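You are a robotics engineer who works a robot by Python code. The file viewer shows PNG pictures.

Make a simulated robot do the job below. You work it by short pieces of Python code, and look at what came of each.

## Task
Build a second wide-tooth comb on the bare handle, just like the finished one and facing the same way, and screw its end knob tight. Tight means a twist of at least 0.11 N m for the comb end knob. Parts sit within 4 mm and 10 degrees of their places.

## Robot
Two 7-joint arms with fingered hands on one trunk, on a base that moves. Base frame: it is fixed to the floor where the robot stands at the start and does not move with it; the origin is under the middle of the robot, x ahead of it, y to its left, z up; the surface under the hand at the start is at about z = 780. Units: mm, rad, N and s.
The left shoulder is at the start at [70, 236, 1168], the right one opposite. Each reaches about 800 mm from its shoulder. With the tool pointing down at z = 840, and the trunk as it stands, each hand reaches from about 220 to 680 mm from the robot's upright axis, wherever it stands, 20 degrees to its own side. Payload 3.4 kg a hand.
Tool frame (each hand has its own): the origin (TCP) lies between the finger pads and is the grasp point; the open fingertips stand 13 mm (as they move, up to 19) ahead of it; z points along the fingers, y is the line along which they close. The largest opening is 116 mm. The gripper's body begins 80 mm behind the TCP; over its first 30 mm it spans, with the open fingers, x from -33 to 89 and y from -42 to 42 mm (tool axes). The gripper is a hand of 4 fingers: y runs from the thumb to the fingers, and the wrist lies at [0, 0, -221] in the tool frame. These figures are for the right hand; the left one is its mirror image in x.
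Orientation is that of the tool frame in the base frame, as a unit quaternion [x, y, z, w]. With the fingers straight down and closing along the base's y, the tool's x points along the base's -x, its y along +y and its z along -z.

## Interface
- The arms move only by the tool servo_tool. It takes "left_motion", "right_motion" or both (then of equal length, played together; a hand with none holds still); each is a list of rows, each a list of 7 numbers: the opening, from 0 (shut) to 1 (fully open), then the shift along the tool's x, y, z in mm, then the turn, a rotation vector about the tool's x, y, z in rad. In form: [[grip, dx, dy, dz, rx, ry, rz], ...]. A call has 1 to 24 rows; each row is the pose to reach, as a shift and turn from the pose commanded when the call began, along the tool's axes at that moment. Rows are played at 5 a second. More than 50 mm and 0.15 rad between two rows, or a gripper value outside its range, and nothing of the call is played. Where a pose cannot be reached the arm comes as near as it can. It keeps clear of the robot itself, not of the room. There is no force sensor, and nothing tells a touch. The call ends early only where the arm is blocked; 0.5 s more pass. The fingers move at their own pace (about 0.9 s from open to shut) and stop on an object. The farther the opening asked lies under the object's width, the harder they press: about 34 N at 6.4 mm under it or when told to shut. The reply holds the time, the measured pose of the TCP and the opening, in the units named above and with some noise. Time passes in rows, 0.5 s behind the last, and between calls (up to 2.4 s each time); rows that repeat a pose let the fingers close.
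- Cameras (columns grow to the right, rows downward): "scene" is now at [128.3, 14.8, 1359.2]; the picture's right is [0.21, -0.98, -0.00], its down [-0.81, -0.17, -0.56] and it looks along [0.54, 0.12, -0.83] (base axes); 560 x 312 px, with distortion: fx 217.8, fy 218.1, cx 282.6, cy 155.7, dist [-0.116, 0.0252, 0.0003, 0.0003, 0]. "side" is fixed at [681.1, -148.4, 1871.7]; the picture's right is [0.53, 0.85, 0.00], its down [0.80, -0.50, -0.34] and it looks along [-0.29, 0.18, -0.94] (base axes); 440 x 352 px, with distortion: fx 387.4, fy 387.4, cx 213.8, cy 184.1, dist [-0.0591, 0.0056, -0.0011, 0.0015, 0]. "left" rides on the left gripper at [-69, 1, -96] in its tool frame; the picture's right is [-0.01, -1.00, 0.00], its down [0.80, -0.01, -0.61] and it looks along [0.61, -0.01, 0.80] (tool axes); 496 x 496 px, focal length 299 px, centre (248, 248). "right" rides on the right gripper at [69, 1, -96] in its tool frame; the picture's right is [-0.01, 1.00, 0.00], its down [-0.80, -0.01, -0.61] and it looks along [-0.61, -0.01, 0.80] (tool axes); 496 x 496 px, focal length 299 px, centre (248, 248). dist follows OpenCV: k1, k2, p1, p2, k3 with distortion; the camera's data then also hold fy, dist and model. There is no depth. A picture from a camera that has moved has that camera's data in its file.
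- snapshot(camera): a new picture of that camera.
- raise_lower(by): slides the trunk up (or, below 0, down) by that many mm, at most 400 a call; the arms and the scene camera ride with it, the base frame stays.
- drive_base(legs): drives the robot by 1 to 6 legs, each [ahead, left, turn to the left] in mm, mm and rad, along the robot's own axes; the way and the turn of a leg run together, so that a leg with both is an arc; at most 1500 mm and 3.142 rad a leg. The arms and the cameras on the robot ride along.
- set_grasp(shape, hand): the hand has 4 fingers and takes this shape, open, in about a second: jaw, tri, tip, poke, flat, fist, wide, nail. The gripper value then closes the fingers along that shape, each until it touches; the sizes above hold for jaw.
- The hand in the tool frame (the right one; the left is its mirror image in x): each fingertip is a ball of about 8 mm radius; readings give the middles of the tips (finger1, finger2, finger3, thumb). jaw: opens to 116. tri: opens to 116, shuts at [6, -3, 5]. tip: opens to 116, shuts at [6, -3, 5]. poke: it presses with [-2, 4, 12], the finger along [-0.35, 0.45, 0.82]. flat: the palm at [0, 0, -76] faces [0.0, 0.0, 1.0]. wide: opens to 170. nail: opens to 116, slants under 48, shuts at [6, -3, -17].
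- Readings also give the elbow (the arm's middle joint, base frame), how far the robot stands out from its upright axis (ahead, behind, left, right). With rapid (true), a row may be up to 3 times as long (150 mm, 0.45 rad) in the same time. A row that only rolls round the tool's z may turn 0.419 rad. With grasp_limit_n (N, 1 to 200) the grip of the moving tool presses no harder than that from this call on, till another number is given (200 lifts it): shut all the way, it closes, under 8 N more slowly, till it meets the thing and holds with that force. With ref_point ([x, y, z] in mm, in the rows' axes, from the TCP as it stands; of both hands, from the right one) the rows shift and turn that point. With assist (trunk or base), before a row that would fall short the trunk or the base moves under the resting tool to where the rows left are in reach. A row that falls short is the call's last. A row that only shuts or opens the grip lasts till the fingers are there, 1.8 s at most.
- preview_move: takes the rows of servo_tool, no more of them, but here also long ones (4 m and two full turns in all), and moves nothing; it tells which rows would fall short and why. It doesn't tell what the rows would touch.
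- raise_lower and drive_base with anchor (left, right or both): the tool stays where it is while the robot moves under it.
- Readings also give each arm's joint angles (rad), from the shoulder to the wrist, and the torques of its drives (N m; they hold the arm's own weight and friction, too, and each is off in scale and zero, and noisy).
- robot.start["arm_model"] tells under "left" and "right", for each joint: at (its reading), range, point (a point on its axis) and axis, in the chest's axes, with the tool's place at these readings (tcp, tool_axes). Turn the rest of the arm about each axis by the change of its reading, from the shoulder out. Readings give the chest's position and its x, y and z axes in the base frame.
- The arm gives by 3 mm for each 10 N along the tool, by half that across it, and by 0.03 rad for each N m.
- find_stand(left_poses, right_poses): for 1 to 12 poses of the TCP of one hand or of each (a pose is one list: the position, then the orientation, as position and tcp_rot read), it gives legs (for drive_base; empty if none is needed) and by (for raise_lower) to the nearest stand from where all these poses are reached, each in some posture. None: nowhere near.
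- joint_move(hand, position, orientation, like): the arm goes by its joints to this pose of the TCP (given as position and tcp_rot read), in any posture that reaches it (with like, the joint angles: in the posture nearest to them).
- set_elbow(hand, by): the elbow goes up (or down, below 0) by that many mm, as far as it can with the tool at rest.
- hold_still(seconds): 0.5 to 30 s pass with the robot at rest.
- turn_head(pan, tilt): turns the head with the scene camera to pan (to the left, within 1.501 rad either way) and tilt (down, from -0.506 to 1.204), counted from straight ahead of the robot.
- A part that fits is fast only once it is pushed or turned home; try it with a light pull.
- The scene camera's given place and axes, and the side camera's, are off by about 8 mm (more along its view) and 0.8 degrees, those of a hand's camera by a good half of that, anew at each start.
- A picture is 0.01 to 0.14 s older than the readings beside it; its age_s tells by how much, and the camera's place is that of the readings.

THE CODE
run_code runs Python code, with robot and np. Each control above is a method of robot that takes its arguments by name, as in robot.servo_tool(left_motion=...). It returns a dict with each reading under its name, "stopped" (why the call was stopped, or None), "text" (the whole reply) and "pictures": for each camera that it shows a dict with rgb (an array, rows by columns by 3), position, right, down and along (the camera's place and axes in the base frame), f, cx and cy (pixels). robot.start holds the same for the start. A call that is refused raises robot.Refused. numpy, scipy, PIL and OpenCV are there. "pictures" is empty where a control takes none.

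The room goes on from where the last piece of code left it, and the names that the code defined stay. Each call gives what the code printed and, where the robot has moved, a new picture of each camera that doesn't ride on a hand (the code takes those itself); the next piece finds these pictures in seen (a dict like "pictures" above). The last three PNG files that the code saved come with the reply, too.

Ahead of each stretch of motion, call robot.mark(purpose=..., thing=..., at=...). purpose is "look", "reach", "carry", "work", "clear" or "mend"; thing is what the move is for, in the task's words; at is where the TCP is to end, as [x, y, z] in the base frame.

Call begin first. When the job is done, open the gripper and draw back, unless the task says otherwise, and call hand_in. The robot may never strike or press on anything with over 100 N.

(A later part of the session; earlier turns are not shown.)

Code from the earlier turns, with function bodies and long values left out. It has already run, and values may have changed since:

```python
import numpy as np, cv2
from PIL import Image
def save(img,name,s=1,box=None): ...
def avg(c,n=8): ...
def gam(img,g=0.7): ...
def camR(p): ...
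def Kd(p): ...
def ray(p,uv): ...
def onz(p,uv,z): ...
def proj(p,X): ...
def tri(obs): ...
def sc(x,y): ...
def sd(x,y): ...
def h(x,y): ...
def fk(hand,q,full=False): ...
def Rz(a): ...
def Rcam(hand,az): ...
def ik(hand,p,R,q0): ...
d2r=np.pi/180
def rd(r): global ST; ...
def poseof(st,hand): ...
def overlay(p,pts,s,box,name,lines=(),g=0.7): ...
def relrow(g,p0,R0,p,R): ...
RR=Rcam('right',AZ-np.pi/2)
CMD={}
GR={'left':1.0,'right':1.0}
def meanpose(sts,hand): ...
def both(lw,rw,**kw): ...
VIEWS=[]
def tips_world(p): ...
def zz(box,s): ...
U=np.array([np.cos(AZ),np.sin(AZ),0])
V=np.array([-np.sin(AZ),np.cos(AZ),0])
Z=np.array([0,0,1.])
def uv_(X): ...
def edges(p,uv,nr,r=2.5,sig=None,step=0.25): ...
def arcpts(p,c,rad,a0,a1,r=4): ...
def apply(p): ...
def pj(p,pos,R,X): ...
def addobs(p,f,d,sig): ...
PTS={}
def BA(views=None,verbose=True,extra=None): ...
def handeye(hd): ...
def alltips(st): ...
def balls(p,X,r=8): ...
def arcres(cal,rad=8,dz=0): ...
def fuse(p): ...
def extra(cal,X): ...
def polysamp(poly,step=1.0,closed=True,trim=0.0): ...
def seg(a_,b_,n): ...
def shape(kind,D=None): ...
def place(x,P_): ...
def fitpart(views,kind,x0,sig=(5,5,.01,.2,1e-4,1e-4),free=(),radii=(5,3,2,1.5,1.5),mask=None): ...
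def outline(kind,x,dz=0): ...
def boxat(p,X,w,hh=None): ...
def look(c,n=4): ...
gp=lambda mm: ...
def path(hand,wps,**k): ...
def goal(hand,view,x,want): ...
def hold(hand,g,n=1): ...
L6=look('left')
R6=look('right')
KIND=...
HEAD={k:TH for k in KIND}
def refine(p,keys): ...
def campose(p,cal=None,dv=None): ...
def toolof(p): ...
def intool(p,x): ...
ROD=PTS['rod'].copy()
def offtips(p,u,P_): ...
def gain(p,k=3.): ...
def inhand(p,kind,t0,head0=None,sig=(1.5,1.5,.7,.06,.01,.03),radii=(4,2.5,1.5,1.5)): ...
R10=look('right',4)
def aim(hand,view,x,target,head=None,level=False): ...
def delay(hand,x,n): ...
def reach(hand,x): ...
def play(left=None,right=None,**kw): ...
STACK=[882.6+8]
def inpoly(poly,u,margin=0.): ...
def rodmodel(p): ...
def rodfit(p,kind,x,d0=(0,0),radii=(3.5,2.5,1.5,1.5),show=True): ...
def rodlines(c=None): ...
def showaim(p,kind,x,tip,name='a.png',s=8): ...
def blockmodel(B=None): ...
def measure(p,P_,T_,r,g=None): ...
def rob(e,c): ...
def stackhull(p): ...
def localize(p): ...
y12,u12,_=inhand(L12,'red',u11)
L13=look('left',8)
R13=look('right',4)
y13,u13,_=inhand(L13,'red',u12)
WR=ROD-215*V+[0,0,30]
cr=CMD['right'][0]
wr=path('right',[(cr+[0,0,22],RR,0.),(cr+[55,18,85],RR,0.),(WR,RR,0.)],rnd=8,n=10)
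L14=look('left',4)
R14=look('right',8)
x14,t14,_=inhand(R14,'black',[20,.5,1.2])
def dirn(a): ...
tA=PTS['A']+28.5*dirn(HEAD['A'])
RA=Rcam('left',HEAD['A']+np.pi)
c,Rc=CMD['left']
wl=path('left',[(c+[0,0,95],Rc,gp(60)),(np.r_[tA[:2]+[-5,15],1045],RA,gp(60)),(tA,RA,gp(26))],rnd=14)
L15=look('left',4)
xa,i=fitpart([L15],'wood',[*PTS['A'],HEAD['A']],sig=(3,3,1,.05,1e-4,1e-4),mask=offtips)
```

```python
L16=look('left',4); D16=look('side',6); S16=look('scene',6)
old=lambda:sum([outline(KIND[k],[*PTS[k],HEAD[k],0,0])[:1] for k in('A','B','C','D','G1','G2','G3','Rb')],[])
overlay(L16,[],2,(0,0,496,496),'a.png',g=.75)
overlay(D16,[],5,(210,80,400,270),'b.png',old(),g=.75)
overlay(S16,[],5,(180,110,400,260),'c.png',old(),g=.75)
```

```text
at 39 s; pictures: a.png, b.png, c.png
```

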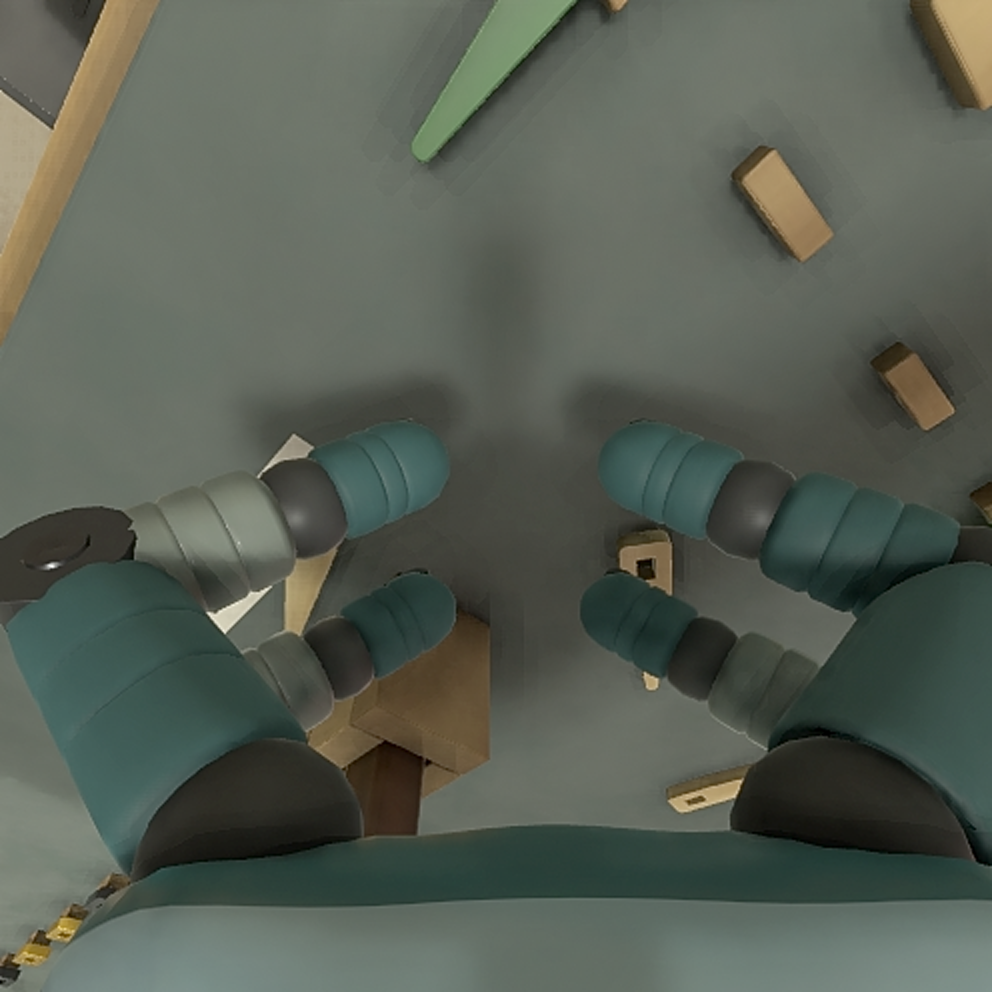

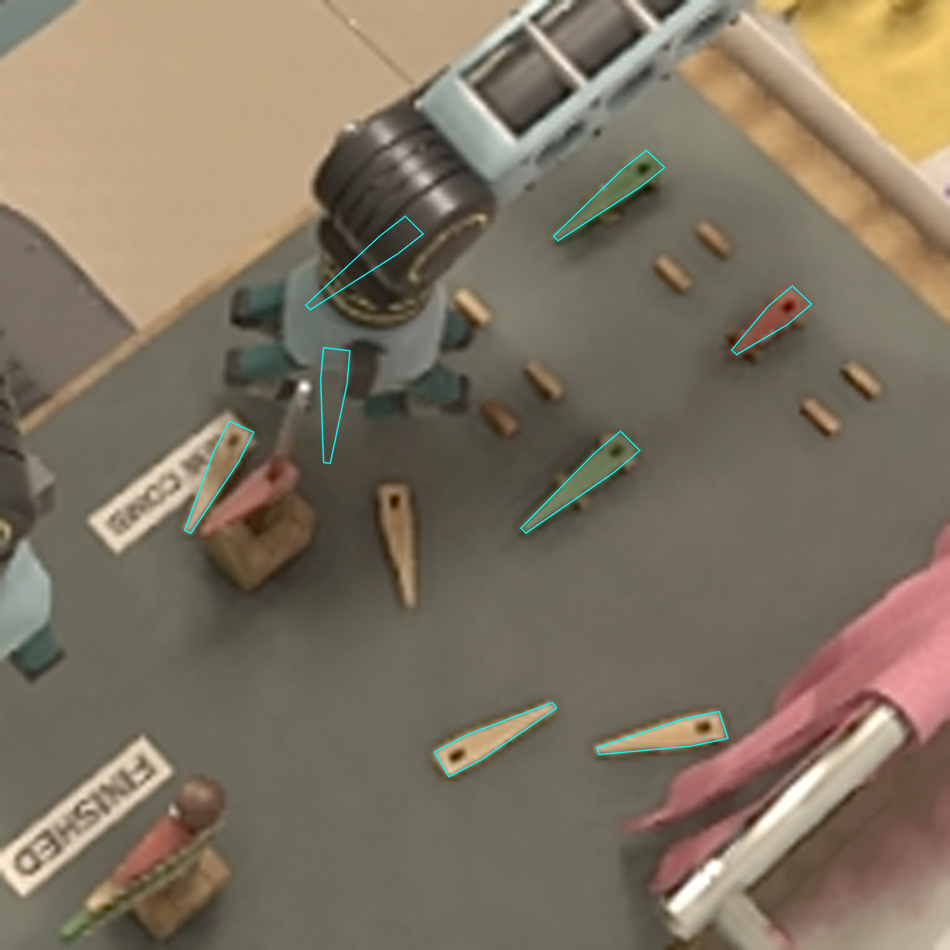

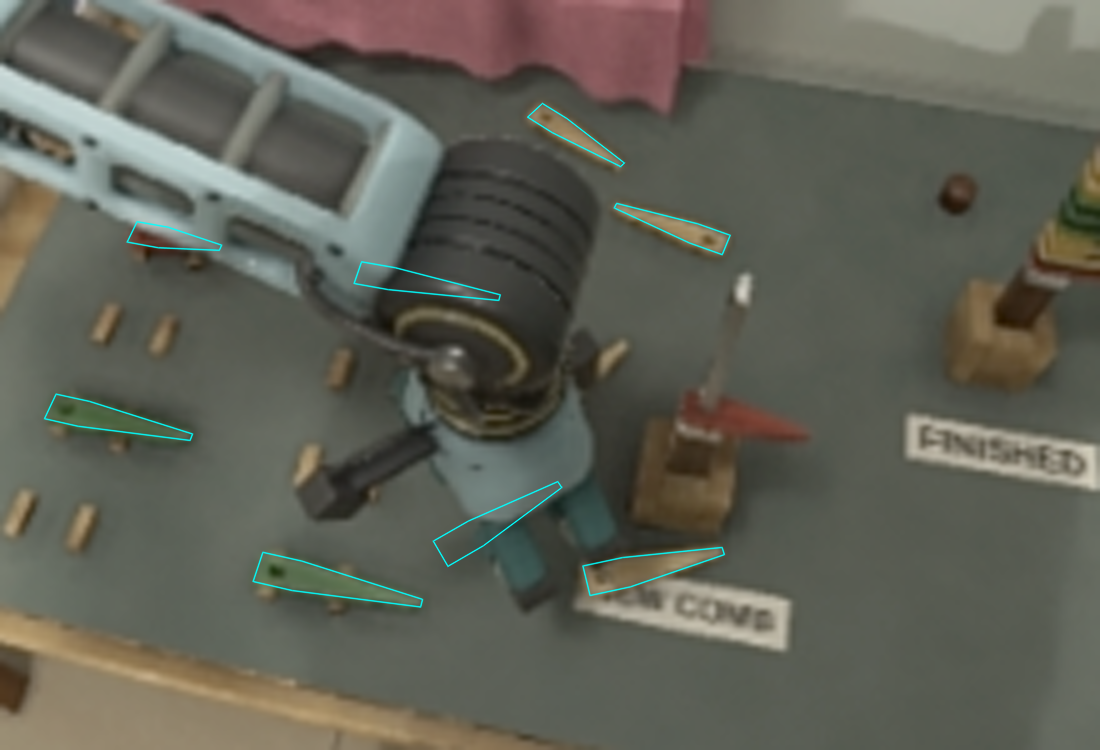

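```python
z5=zz((210,80),5)
a_=onz(D16,z5(395,499),798.5); b_=onz(D16,z5(410,606),798.5); print(a_,b_,onz(L16,h(646,567),798.5),onz(L16,h(651,688),798.5))
a_=onz(L16,h(646,567),798.5); b_=onz(L16,h(651,688),798.5)
xa=np.r_[a_,np.arctan2(*(b_-a_)[1::-1]),0,0]; print(xa[3]/d2r,np.linalg.norm(b_-a_))
def onplane(p,uv,xt):
    pm,Rm=toolof(p); o=Rm.T@(p['position']-pm); v=ray(p,uv)@Rm; return o+v*((xt-o[0])/v[:,:1])
print('nail',onplane(L16,[h(403,467),h(315,505),h(55,550),h(640,467),h(755,505)],-19)); print(onplane(L16,[h(55,550)],-30))
print('tip 28',onplane(R10,[zz((150,50),3)(*q) for q in [(715-600,425),(612-600,490)]],19))
print('tip shut',onplane(R6,[h(400,385),h(355,420),h(160,490),h(815,460)],19),onplane(R6,[h(815,460)],30))
print('left tip', onplane(L6,[h(232,493)],-30))
overlay(D16,[],8,(240,95,330,180),'a.png',g=.75)
pm,Rm=toolof(L16)
an=np.linspace(0,2*np.pi,40); C=lambda r,z:pm+np.c_[r*np.cos(an),r*np.sin(an),np.full(40,z)]@Rm.T
overlay(S16,[],7,(220,120,330,245),'b.png',[C(45,-221),C(60,-221),C(35,-140)],g=.75)
```

```text
[455.85 250.45 798.5 ] [514.05 219.14 798.5 ] [455.28 251.61 798.5 ] [511.08 220.22 798.5 ]
-29.365981646894078 64.02224209164993
nail [[-19.    20.89 -18.1 ]
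 [-19.    33.66 -28.82]
 [-19.    68.87 -39.44]
 [-19.   -20.48 -18.  ]
 [-19.   -36.9  -28.71]]
[[-30.    57.07 -51.44]]
tip 28 [[ 19.   -22.55   4.41]
 [ 19.   -31.63 -11.8 ]]
tip shut [[ 19.   -17.92   3.55]
 [ 19.   -23.98  -9.71]
 [ 19.   -48.74 -29.83]
 [ 19.    49.6  -23.18]] [[ 30.    39.25 -39.66]]
left tip [[-30.    40.06 -40.21]]
at 39 s; pictures: a.png, b.png
```

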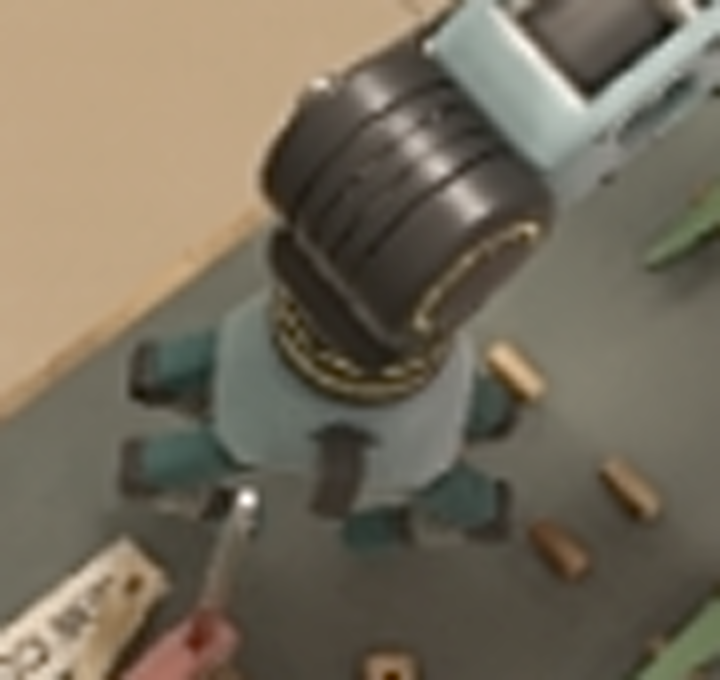

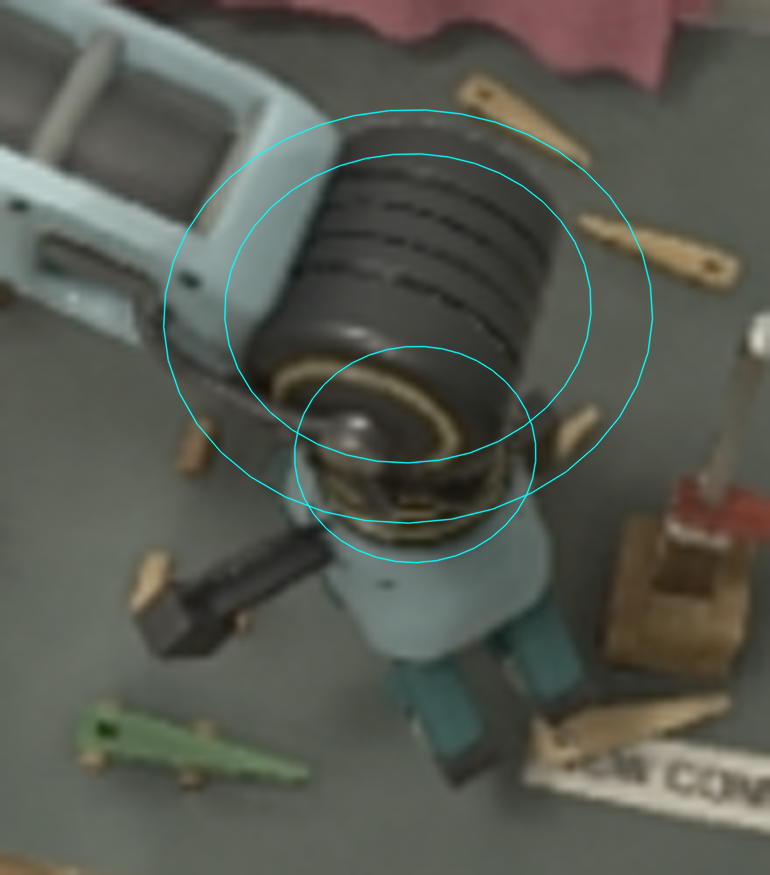

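```python
PTS['A']=xa[:3].copy(); HEAD['A']=xa[3]
for p in VIEWS: p.get('obs',{}).pop('A',None)
dA=dirn(HEAD['A']); nA=dirn(HEAD['A']+np.pi/2)
tA=PTS['A']+22*dA; tA[2]=828; RA=Rcam('left',HEAD['A']+np.pi)
robot.mark(purpose='mend',thing='wooden tooth',at=tA.tolist())
rd(robot.set_grasp(shape='tip',hand='left')); GR['left']=1.
c,Rc=CMD['left']
wl=path('left',[(c+[5,25,35],Rc,gp(24)),(tA+22*nA+[0,0,35],RA,gp(24)),(tA,RA,gp(24))],rnd=10,vmax=30); print(np.array([w[0] for w in wl]).round().tolist())
r=play(wl); print(ST['left_fingertips'],ST['left_joint angles'])
L17=look('left',4)
xa,i=fitpart([L17],'wood',[*PTS['A'],HEAD['A']],sig=(3,3,1,.05,1e-4,1e-4),mask=offtips); print(xa,xa[3]/d2r,i,intool(L17,xa)[0])
overlay(L17,[],3,(0,90,496,400),'a.png',outline('wood',xa)+balls(L17,tips_world(L17)),g=.75)
```

```text
[[389.0, 259.0, 838.0], [393.0, 272.0, 855.0], [413.0, 274.0, 863.0], [441.0, 268.0, 863.0], [469.0, 263.0, 863.0], [481.0, 254.0, 852.0], [477.0, 245.0, 836.0], [474.0, 241.0, 828.0]]
left at [474.3 239.9 829.4] err [-0.15 -0.93  1.4 ] mrad [-4. -1. -5.] open 23.3
[[-19.1, 19.5, 4.7], [19.3, 19.9, 5.2], [19.0, -19.8, 4.8], [-19.1, -19.8, 5.3]] [1.559, 0.44, -1.93, 1.817, -1.679, 1.216, 2.325]
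[454.87 250.58 798.79  -0.51  -0.    -0.  ] -29.01161558936927 {'D': {}, 'inl': 0.98, 'med': 0.19} [-21.99  -0.11  30.14]
at 42 s; pictures: scene, side, a.png
```

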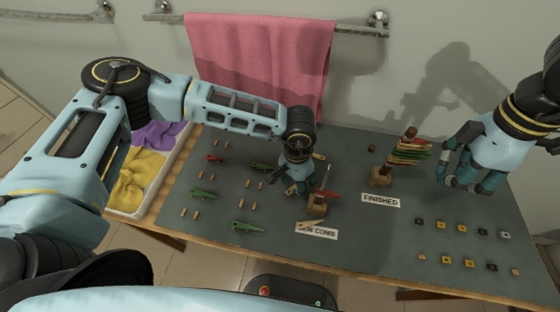

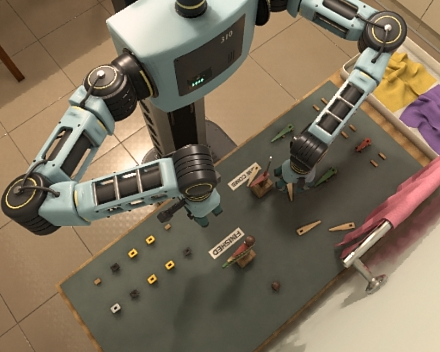

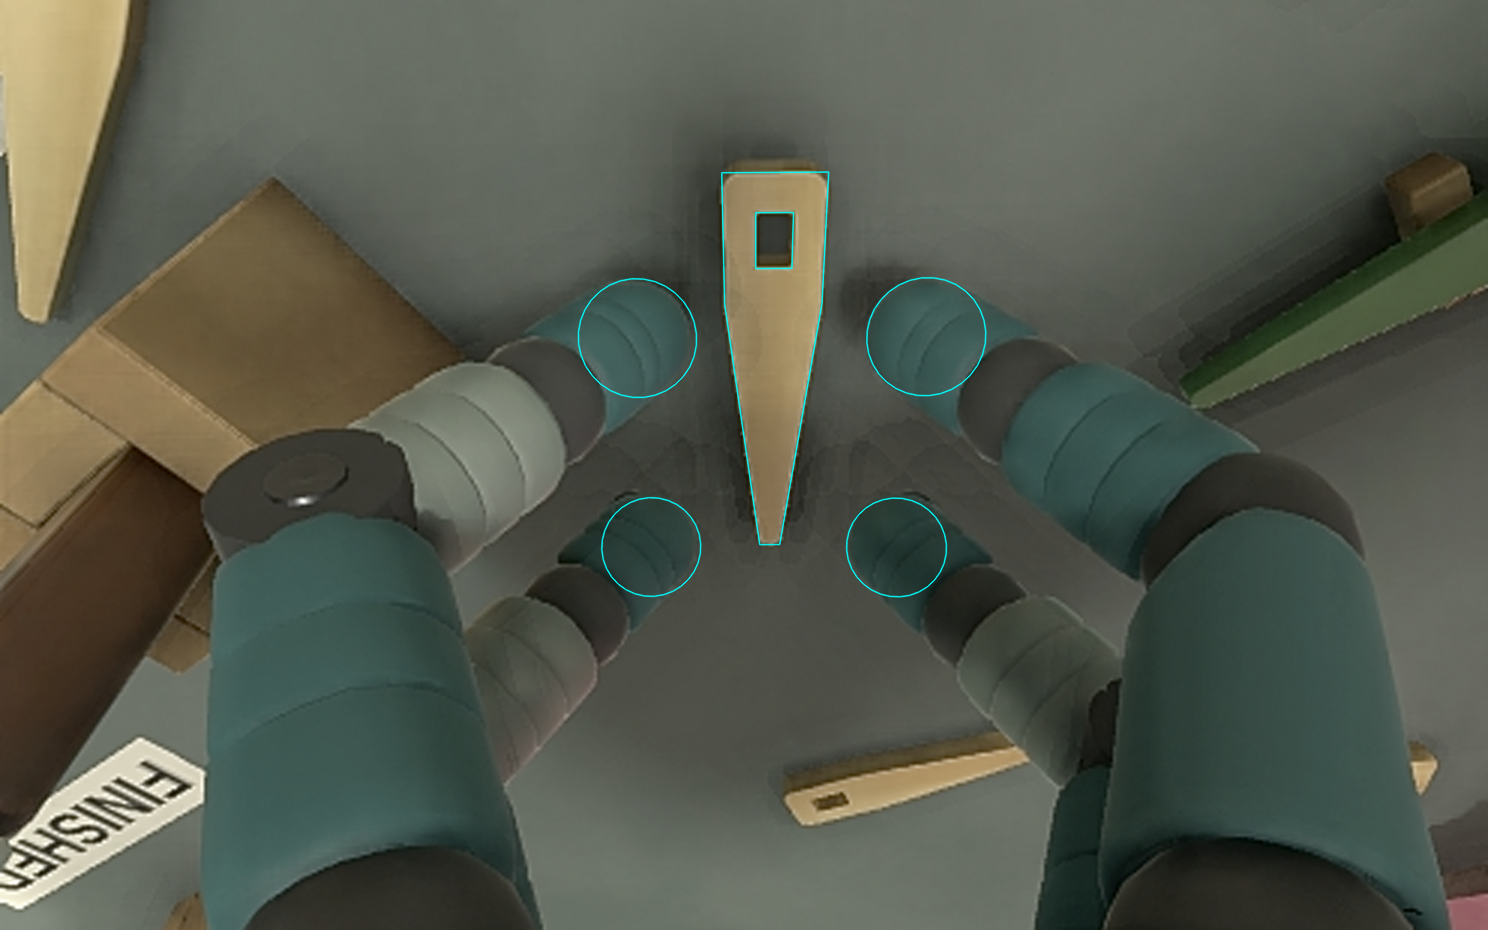

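```python
gL=goal('left',L17,xa,[-22,0,5.0]); print(gL)
robot.mark(purpose='reach',thing='wooden tooth',at=gL.tolist())
t0=np.array(ST['left_joint torques'])
r=play(path('left',[(gL,CMD['left'][1],gp(24))],n=5),upd=0); print(ST['left_fingertips'],np.array(ST['left_joint torques'])-t0)
L18=look('left',4)
xa2,i=fitpart([L18],'wood',xa,sig=(3,3,.5,.05,1e-4,1e-4),mask=offtips); print(xa2,xa2[3]/d2r,i,intool(L18,xa2)[0])
overlay(L18,[],4,(110,120,400,340),'a.png',outline('wood',xa2)+balls(L18,tips_world(L18)),g=.75)
```

```text
[474.46 240.51 803.42]
left at [475.1 240.6 805.6] err [0.64 0.09 2.18] mrad [ 1. -4. -3.] open 23.6
[[-19.1, 19.5, 4.7], [19.3, 19.9, 5.2], [19.0, -19.8, 4.8], [-19.1, -19.8, 5.3]] [-2.44 -0.74 -2.56 -0.37  0.17 -0.26  0.01]
[455.52 250.71 798.71  -0.51  -0.    -0.  ] -29.016318980608744 {'D': {}, 'inl': 0.88, 'med': 0.15} [-22.41   0.57   6.75]
at 44 s; pictures: scene, side, a.png
```

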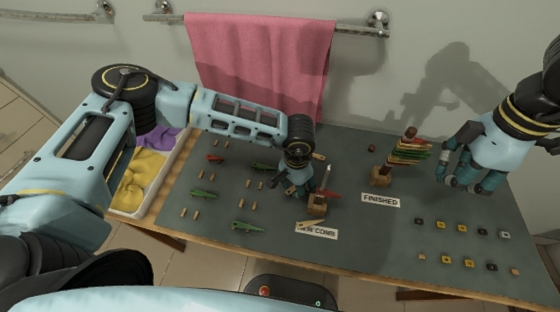

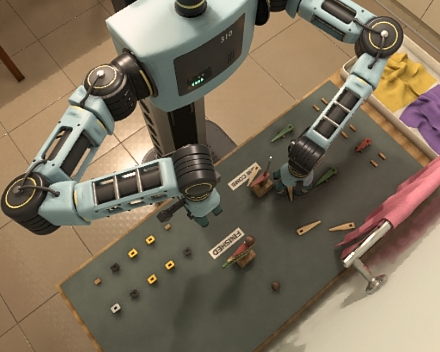

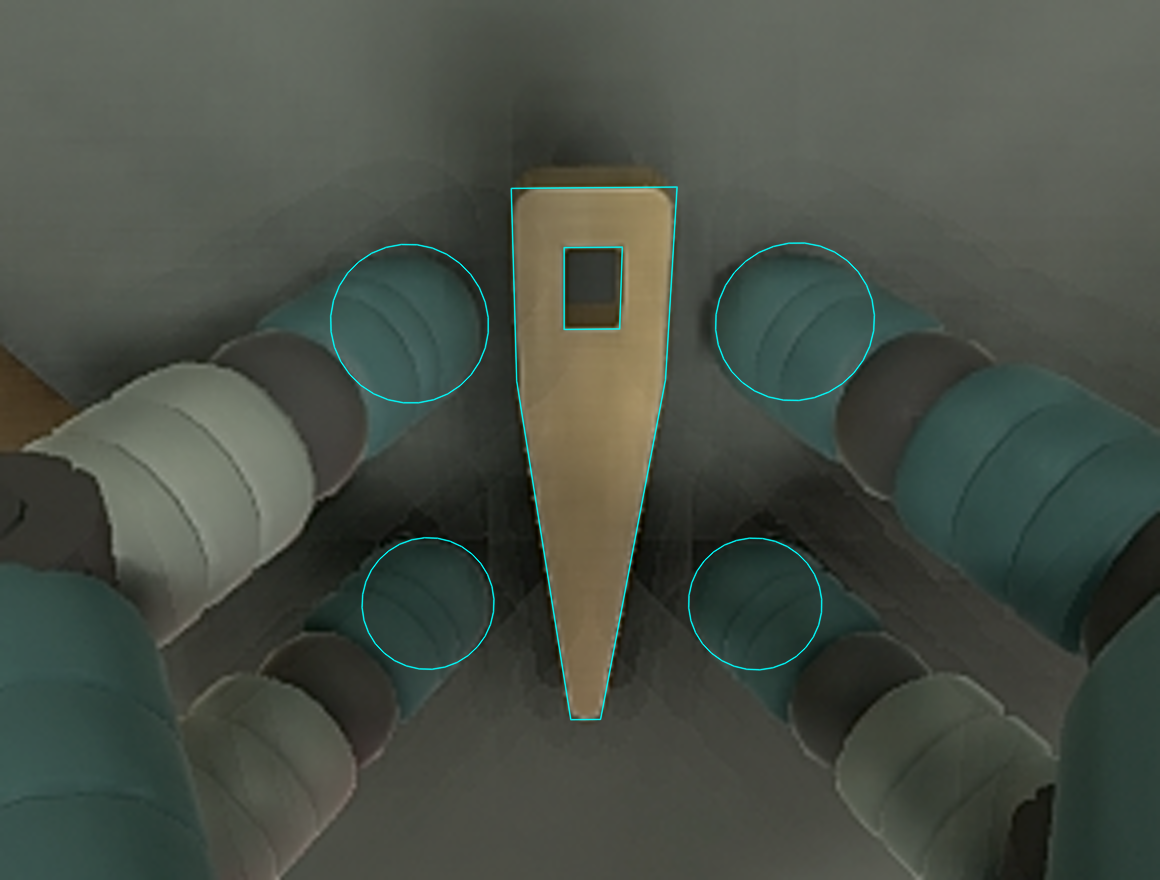

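```python
robot.mark(purpose='reach',thing='wooden tooth',at=gL.tolist())
r=play(hold('left',0.,3),upd=0,grasp_limit_n=10); print(ST['left_fingertips'])
L19=look('left',3); ya,ua,_=inhand(L19,'wood',[-22.4,.5,6.5])
c,Rc=CMD['left']
robot.mark(purpose='carry',thing='wooden tooth',at=(c+[0,0,28]).tolist())
r=play([(c+[0,0,z],Rc,0.) for z in (5,12,20,28)],upd=0); print(ST['left_fingertips'])
L20=look('left',4); ya,ua,_=inhand(L20,'wood',ua,sig=(1.5,1.5,1.5,.06,.05,.05))
Image.fromarray(np.hstack([overlay(L19,[],4,(190,140,330,320),None,g=.75),overlay(L20,[],4,(190,140,330,320),None,outline('wood',ya)+balls(L20,tips_world(L20)),g=.75)])).save('a.png')
```

```text
left at [475.9 243.4 807.1] err [1.44 2.89 3.68] mrad [ 6. -7. -3.] open 7.1
[[-19.4, 10.7, 4.0], [19.1, 10.2, 5.1], [18.7, -10.1, 5.9], [-19.6, -14.9, 4.5]]
wood world [455.58 253.65 799.94] head -30.3 roll 0.0 pitch 0.7 tool [-22.93   0.41   6.76] 0.41 0.26
left at [475.  238.9 830.7] err [ 0.54 -1.61 -0.72] mrad [-1. -1. -1.] open 5.9
[[-18.6, 6.3, 3.2], [19.2, 5.2, 3.1], [19.0, -5.8, 3.1], [-19.1, -9.2, 2.6]]
wood world [454.45 251.67 822.53] head -30.2 roll -0.6 pitch 1.0 tool [-23.45  -1.38   8.25] 0.36 0.1
at 47 s; pictures: scene, side, a.png
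```

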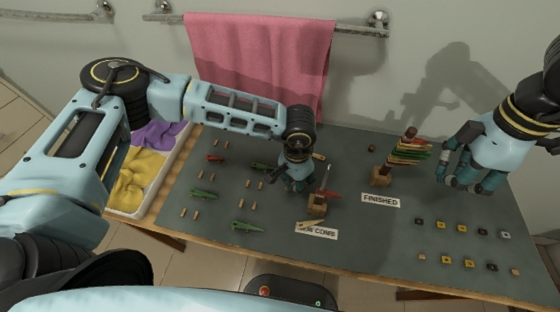

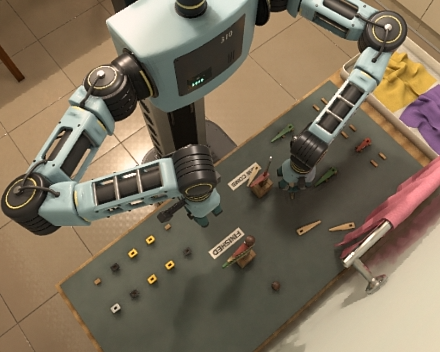

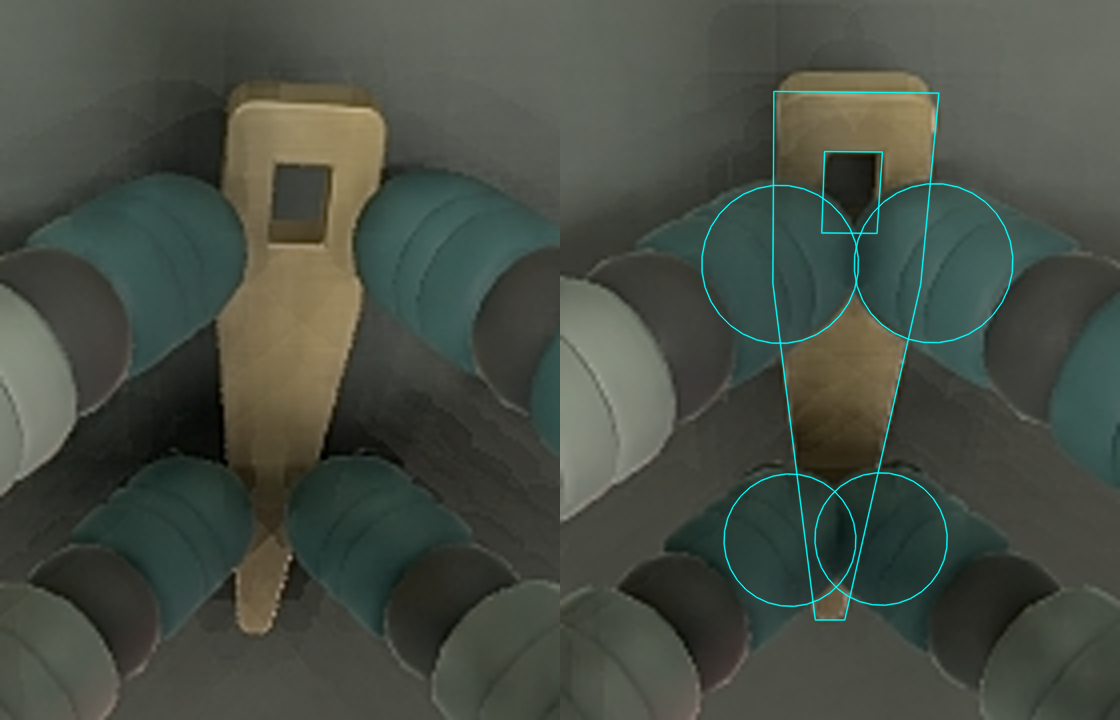

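```python
c,Rc=CMD['left']; t=c+20*nA; t[2]=806.5
robot.mark(purpose='mend',thing='wooden tooth',at=t.tolist())
r=play(path('left',[(c+17*nA+[0,0,-6],Rc,0.),(t,Rc,0.)],n=5,rnd=5),upd=0); print(ST['left_fingertips'])
L21=look('left',3); ya,ua,_=inhand(L21,'wood',ua,sig=(1.5,1.5,1.5,.06,.05,.05))
r=play(hold('left',gp(24)),upd=0); print(ST['left_fingertips'])
L22=look('left',3)
xa,i=fitpart([L22],'wood',[*ya[:2],798.7,ya[3]],sig=(3,3,.7,.05,1e-4,1e-4),mask=offtips); print(xa,xa[3]/d2r,i,intool(L22,xa)[0])
Image.fromarray(np.hstack([overlay(L21,[],4,(190,140,330,320),None,g=.75),overlay(L22,[],4,(170,140,350,320),None,outline('wood',xa),g=.75)])).save('a.png')
```

```text
left at [484.8 258.1 810.6] err [0.53 0.16 4.1 ] mrad [ 1. -4. -1.] open 0.9
[[-19.5, 3.0, 2.3], [19.4, 6.2, 4.6], [19.1, -5.9, 4.0], [-18.8, -8.6, 3.5]]
wood world [464.58 270.22 801.45] head -31.7 roll -2.1 pitch 0.8 tool [-23.31  -1.28   8.76] 0.37 0.18
left at [482.  258.3 807. ] err [-2.27  0.36  0.5 ] mrad [-0.  1. -1.] open 24.3
[[-19.1, 22.2, 5.1], [18.7, 20.4, 5.2], [19.0, -20.2, 4.8], [-19.9, -21.0, 4.6]]
[464.48 270.56 798.94  -0.55   0.    -0.  ] -31.74299255726011 {'D': {}, 'inl': 0.3, 'med': 0.14} [-21.64  -3.13   7.84]
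at 50 s; pictures: scene, side, a.png
```

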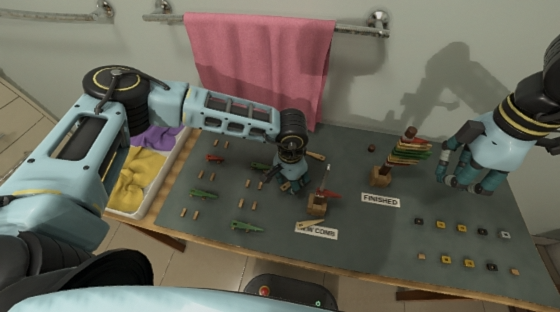

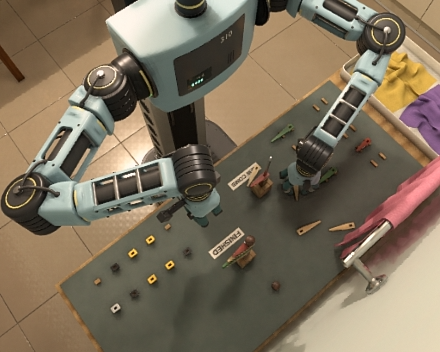

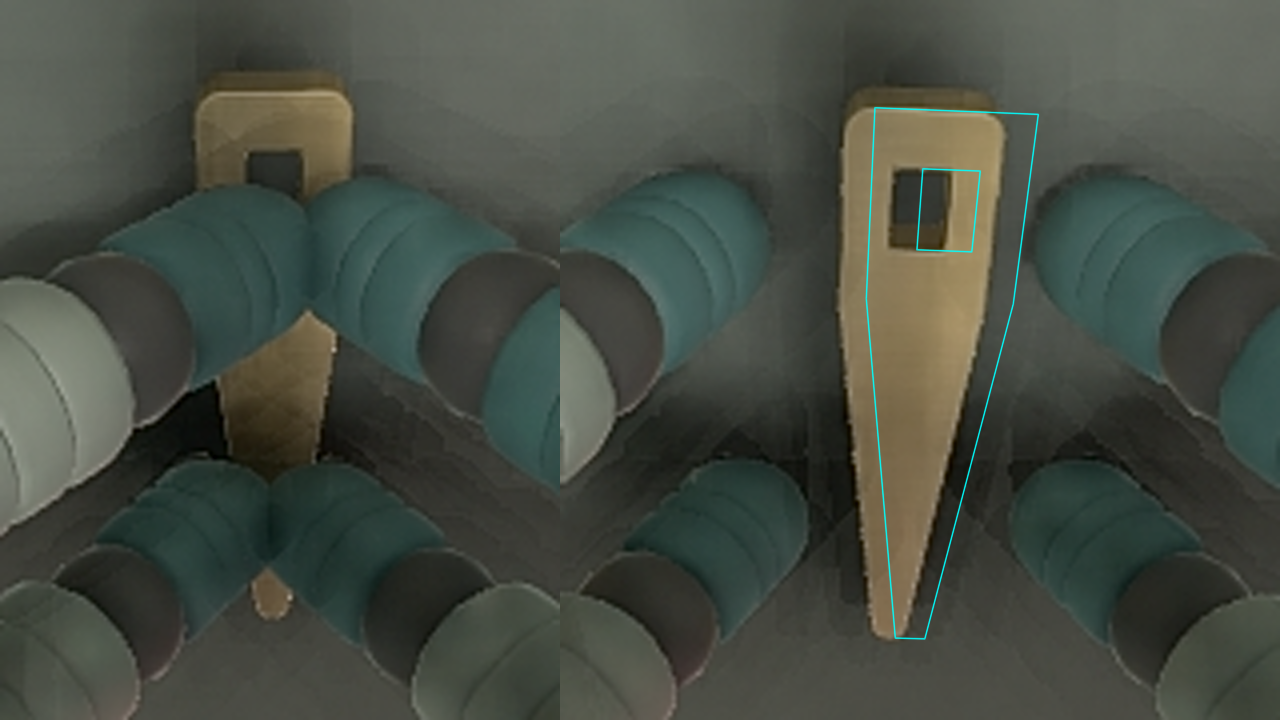

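```python
def fitflat(p,kind,x0,z=798.7):
    best=None
    for du in (-3,0,3):
        x,i=fitpart([p],kind,[*(np.array(x0[:3])*[1,1,0]+du*dirn(x0[3]+np.pi/2)+z*Z),x0[3]],sig=(3,3,.7,.05,1e-4,1e-4),mask=offtips)
        if best is None or i['inl']>best[1]['inl']: best=(x,i)
    x,i=best; print(x[:3],'head %.1f'%(x[3]/d2r),i,intool(p,x)[0]); return x
xa=fitflat(L22,'wood',xa)
pA,RA=aim('left',L22,np.r_[toolof(L22)[0],np.arctan2(*toolof(L22)[1][1::-1,0])],xa[:3]+33*dirn(xa[3]),head=xa[3]); pA[2]=782; print(pA)
c,Rc=CMD['left']
robot.mark(purpose='mend',thing='wooden tooth',at=pA.tolist())
r=play(path('left',[(np.r_[pA[:2],866],RA,gp(24))]),upd=0)
rd(robot.set_grasp(shape='nail',hand='left')); GR['left']=1.
r=play(hold('left',gp(26)),upd=0); print(ST['left_fingertips'])
r=play(path('left',[(np.r_[pA[:2],800],RA,gp(26))],vmax=30),upd=0); print(ST['left_fingertips'])
L23=look('left',3); xa=fitflat(L23,'wood',xa)
overlay(L23,[],3,(0,120,496,400),'a.png',outline('wood',xa)+balls(L23,tips_world(L23)),g=.75)
```

```text
[462.77 268.1  799.33] head -31.7 {'D': {}, 'inl': 0.95, 'med': 0.2} [-21.92  -0.14   7.45]
[493.34 251.5  782.  ]
left at [493.7 251.9 865.7] err [ 0.36  0.4  -0.3 ] mrad [-2.  1.  1.] open 24.1
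left at [493.7 251.8 865.6] err [ 0.36  0.3  -0.4 ] mrad [-2.  1.  1.] open 25.2
[[-18.9, 20.1, -17.4], [18.8, 20.8, -16.6], [18.6, -21.1, -17.3], [-19.2, -21.0, -16.5]]
left at [493.8 249.9 799.6] err [ 0.46 -1.6  -0.4 ] mrad [-2.  1.  1.] open 25.8
[[-18.8, 21.2, -16.8], [18.8, 20.8, -16.6], [18.6, -21.1, -17.3], [-19.2, -21.0, -16.5]]
[464.06 267.95 799.21] head -31.8 {'D': {}, 'inl': 0.93, 'med': 0.19} [-33.82   0.51   0.77]
at 55 s; pictures: scene, side, a.png
```

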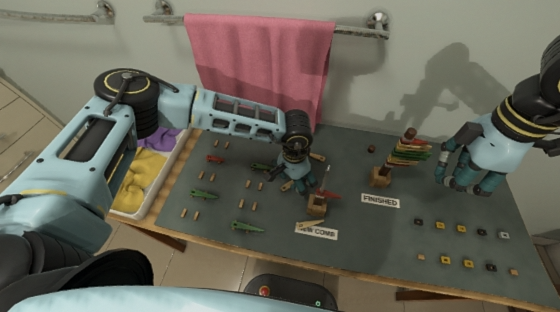

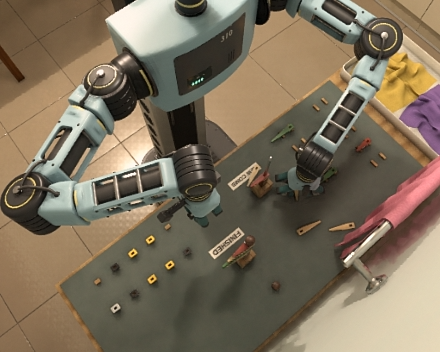

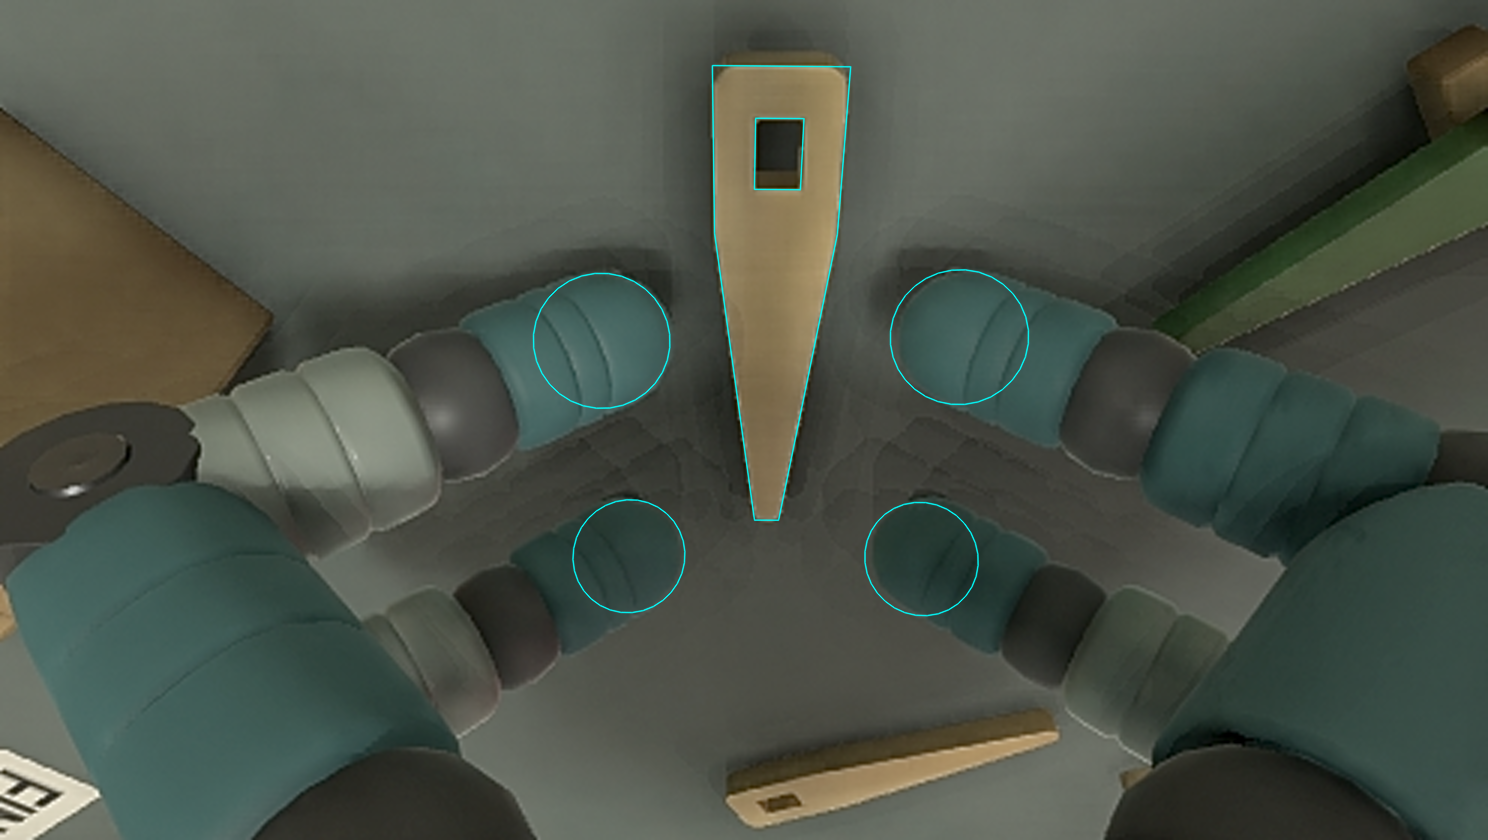

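```python
gL=goal('left',L23,xa,[-33,0,-16.5]); print(gL)
robot.mark(purpose='reach',thing='wooden tooth',at=gL.tolist())
t0=np.array(ST['left_joint torques'])
r=play(path('left',[(gL,CMD['left'][1],gp(26))],n=4),upd=0); print(ST['left_fingertips'],np.array(ST['left_joint torques'])-t0)
L24=look('left',3); xa=fitflat(L24,'wood',xa)
r=play(hold('left',0.,1),upd=0,grasp_limit_n=5); print(ST['t'],ST['left_fingertips'])
L25=look('left',3); ya,ua,_=inhand(L25,'wood',[-33,0,-15],sig=(1.5,1.5,1.5,.06,.05,.05))
Image.fromarray(np.hstack([overlay(L24,[],3,(160,140,360,360),None,g=.75),overlay(L25,[],3,(160,140,360,360),None,outline('wood',ya)+balls(L25,tips_world(L25)),g=.75)])).save('a.png')
```

```text
[492.37 251.46 782.73]
left at [492.  251.3 784.6] err [-0.37 -0.16  1.87] mrad [-0.  1.  1.] open 25.9
[[-18.8, 21.2, -16.8], [18.8, 20.8, -16.6], [18.6, -21.1, -17.3], [-19.2, -21.0, -16.5]] [-1.86 -1.24 -2.6  -0.04  0.06 -0.3  -0.02]
[463.96 268.34 799.25] head -31.8 {'D': {}, 'inl': 0.89, 'med': 0.19} [-32.8    0.   -14.97]
left at [492.1 251.7 784.3] err [-0.27  0.24  1.57] mrad [-0.  1.  1.] open 10.0
57.1 [[-18.7, 15.1, -16.3], [18.8, 12.1, -18.1], [18.4, -12.2, -17.9], [-19.0, -13.4, -16.6]]
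wood world [464.78 268.55 797.93] head -32.5 roll 0.6 pitch -1.8 tool [-32.09  -0.23 -13.92] 0.8 0.22
at 57 s; pictures: scene, side, a.png
```

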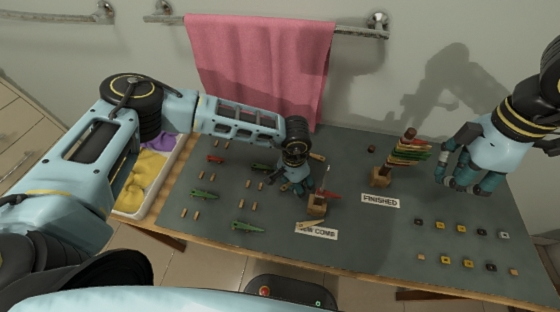

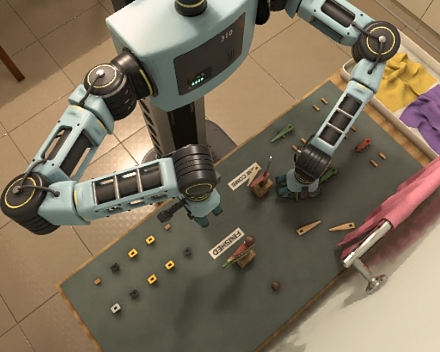

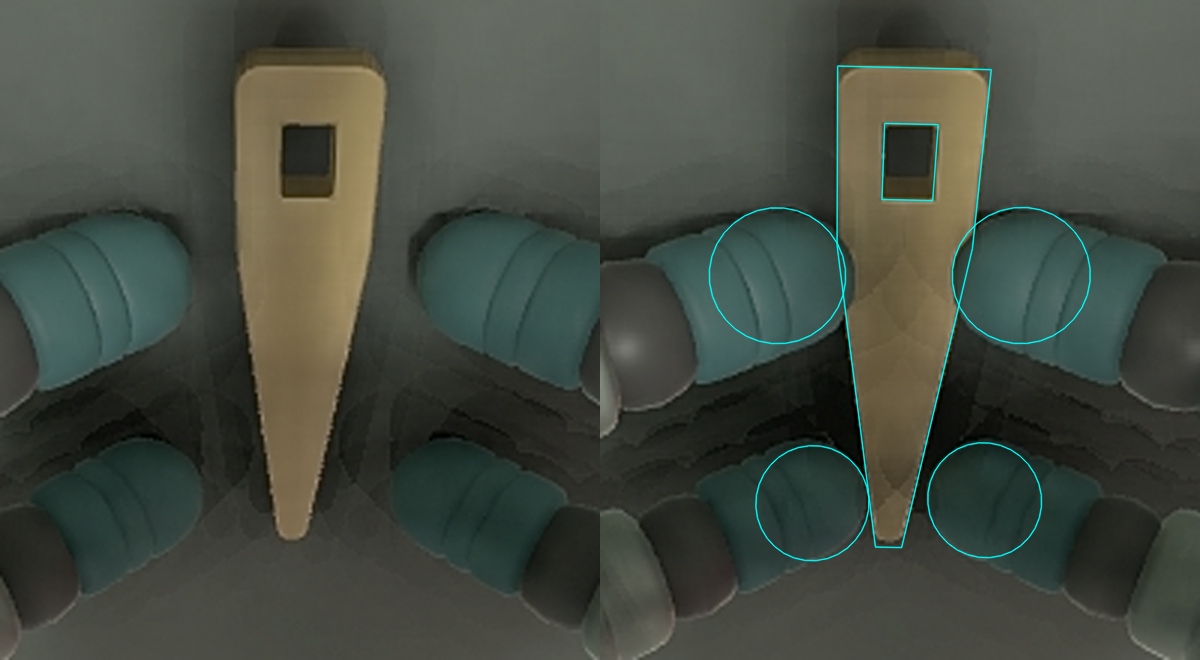

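```python
L25=look('left',2)
c,Rc=CMD['left']
robot.mark(purpose='carry',thing='wooden tooth',at=(c+[0,0,32]).tolist())
r=play([(c+[0,0,z],Rc,0.) for z in (8,16,24,32)],upd=0); print(ST['t'],ST['left_fingertips'])
L26=look('left',4); ya,ua,_=inhand(L26,'wood',[-33,0,-15],sig=(1.5,1.5,1.5,.06,.05,.05))
Image.fromarray(np.hstack([overlay(L25,[],3,(160,140,360,360),None,g=.75),overlay(L26,[],3,(160,140,360,360),None,outline('wood',ya)+balls(L26,tips_world(L26)),g=.75)])).save('a.png')
```

```text
left at [491.3 252.  814.2] err [-1.07  0.54 -0.53] mrad [-3. -1.  1.] open 0.3
58.6 [[-19.2, 7.4, -16.7], [19.5, 6.0, -16.0], [18.9, -5.8, -17.7], [-19.1, -6.2, -16.7]]
wood world [462.66 269.14 829.1 ] head -34.0 roll 0.3 pitch 0.1 tool [-33.72  -0.43 -14.6 ] 0.26 0.26
at 59 s; pictures: scene, side, a.png
```

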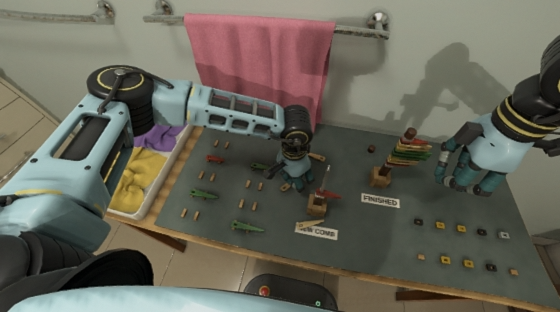

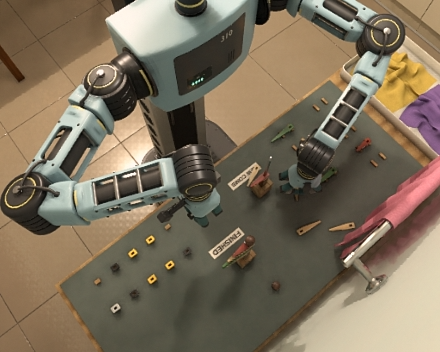

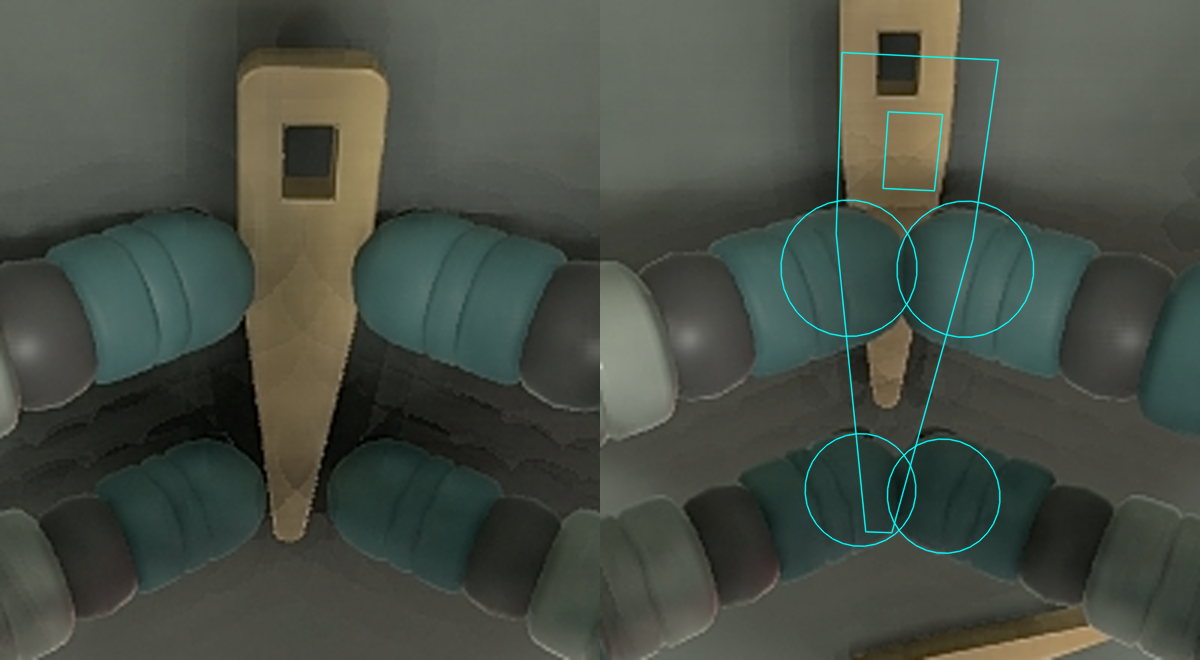

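```python
xa=fitflat(L26,'wood',xa,z=799.1)
gL=goal('left',L26,xa,[-33,0,-15.0]); gL[2]=784.2; print(gL)
c,Rc=CMD['left']
robot.mark(purpose='mend',thing='wooden tooth',at=gL.tolist())
r=play(hold('left',gp(26),2)+path('left',[(gL,Rc,gp(26))],n=5),upd=0); print(ST['t'],ST['left_fingertips'])
L24=look('left',3); xa=fitflat(L24,'wood',xa,z=799.1)
r=play(hold('left',0.,5),upd=0,grasp_limit_n=10); print(ST['t'],ST['left_fingertips'])
L25=look('left',3); ya,ua,_=inhand(L25,'wood',[-33,0,-14],sig=(1.5,1.5,1.5,.06,.05,.05))
Image.fromarray(np.hstack([overlay(L24,[],3,(160,140,360,360),None,g=.75),overlay(L25,[],3,(160,140,360,360),None,balls(L25,tips_world(L25)),g=.75)])).save('a.png')
```

```text
[463.91 267.69 799.08] head -32.0 {'D': {}, 'inl': 0.77, 'med': 0.16} [-31.98   0.03  15.43]
[493.23 250.85 784.2 ]
left at [492.6 251.6 783.8] err [-0.63  0.75 -0.4 ] mrad [-2.  1.  1.] open 25.5
61.0 [[-19.7, 21.4, -15.9], [19.4, 20.5, -16.4], [19.5, -20.6, -17.2], [-18.8, -20.9, -16.7]]
[463.43 268.37 798.91] head -31.9 {'D': {}, 'inl': 0.86, 'med': 0.18} [-34.01   0.12 -14.97]
left at [493.1 252.  783.9] err [-0.13  1.15 -0.3 ] mrad [-3. -1.  1.] open 7.6
62.3 [[-18.2, 14.4, -16.5], [19.3, 8.7, -17.0], [20.4, -9.0, -17.4], [-19.4, -13.4, -18.5]]
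wood world [463.83 269.47 798.14] head -32.1 roll -0.1 pitch -0.8 tool [-33.91   0.18 -14.05] 0.68 0.18
at 62 s; pictures: scene, side, a.png
```

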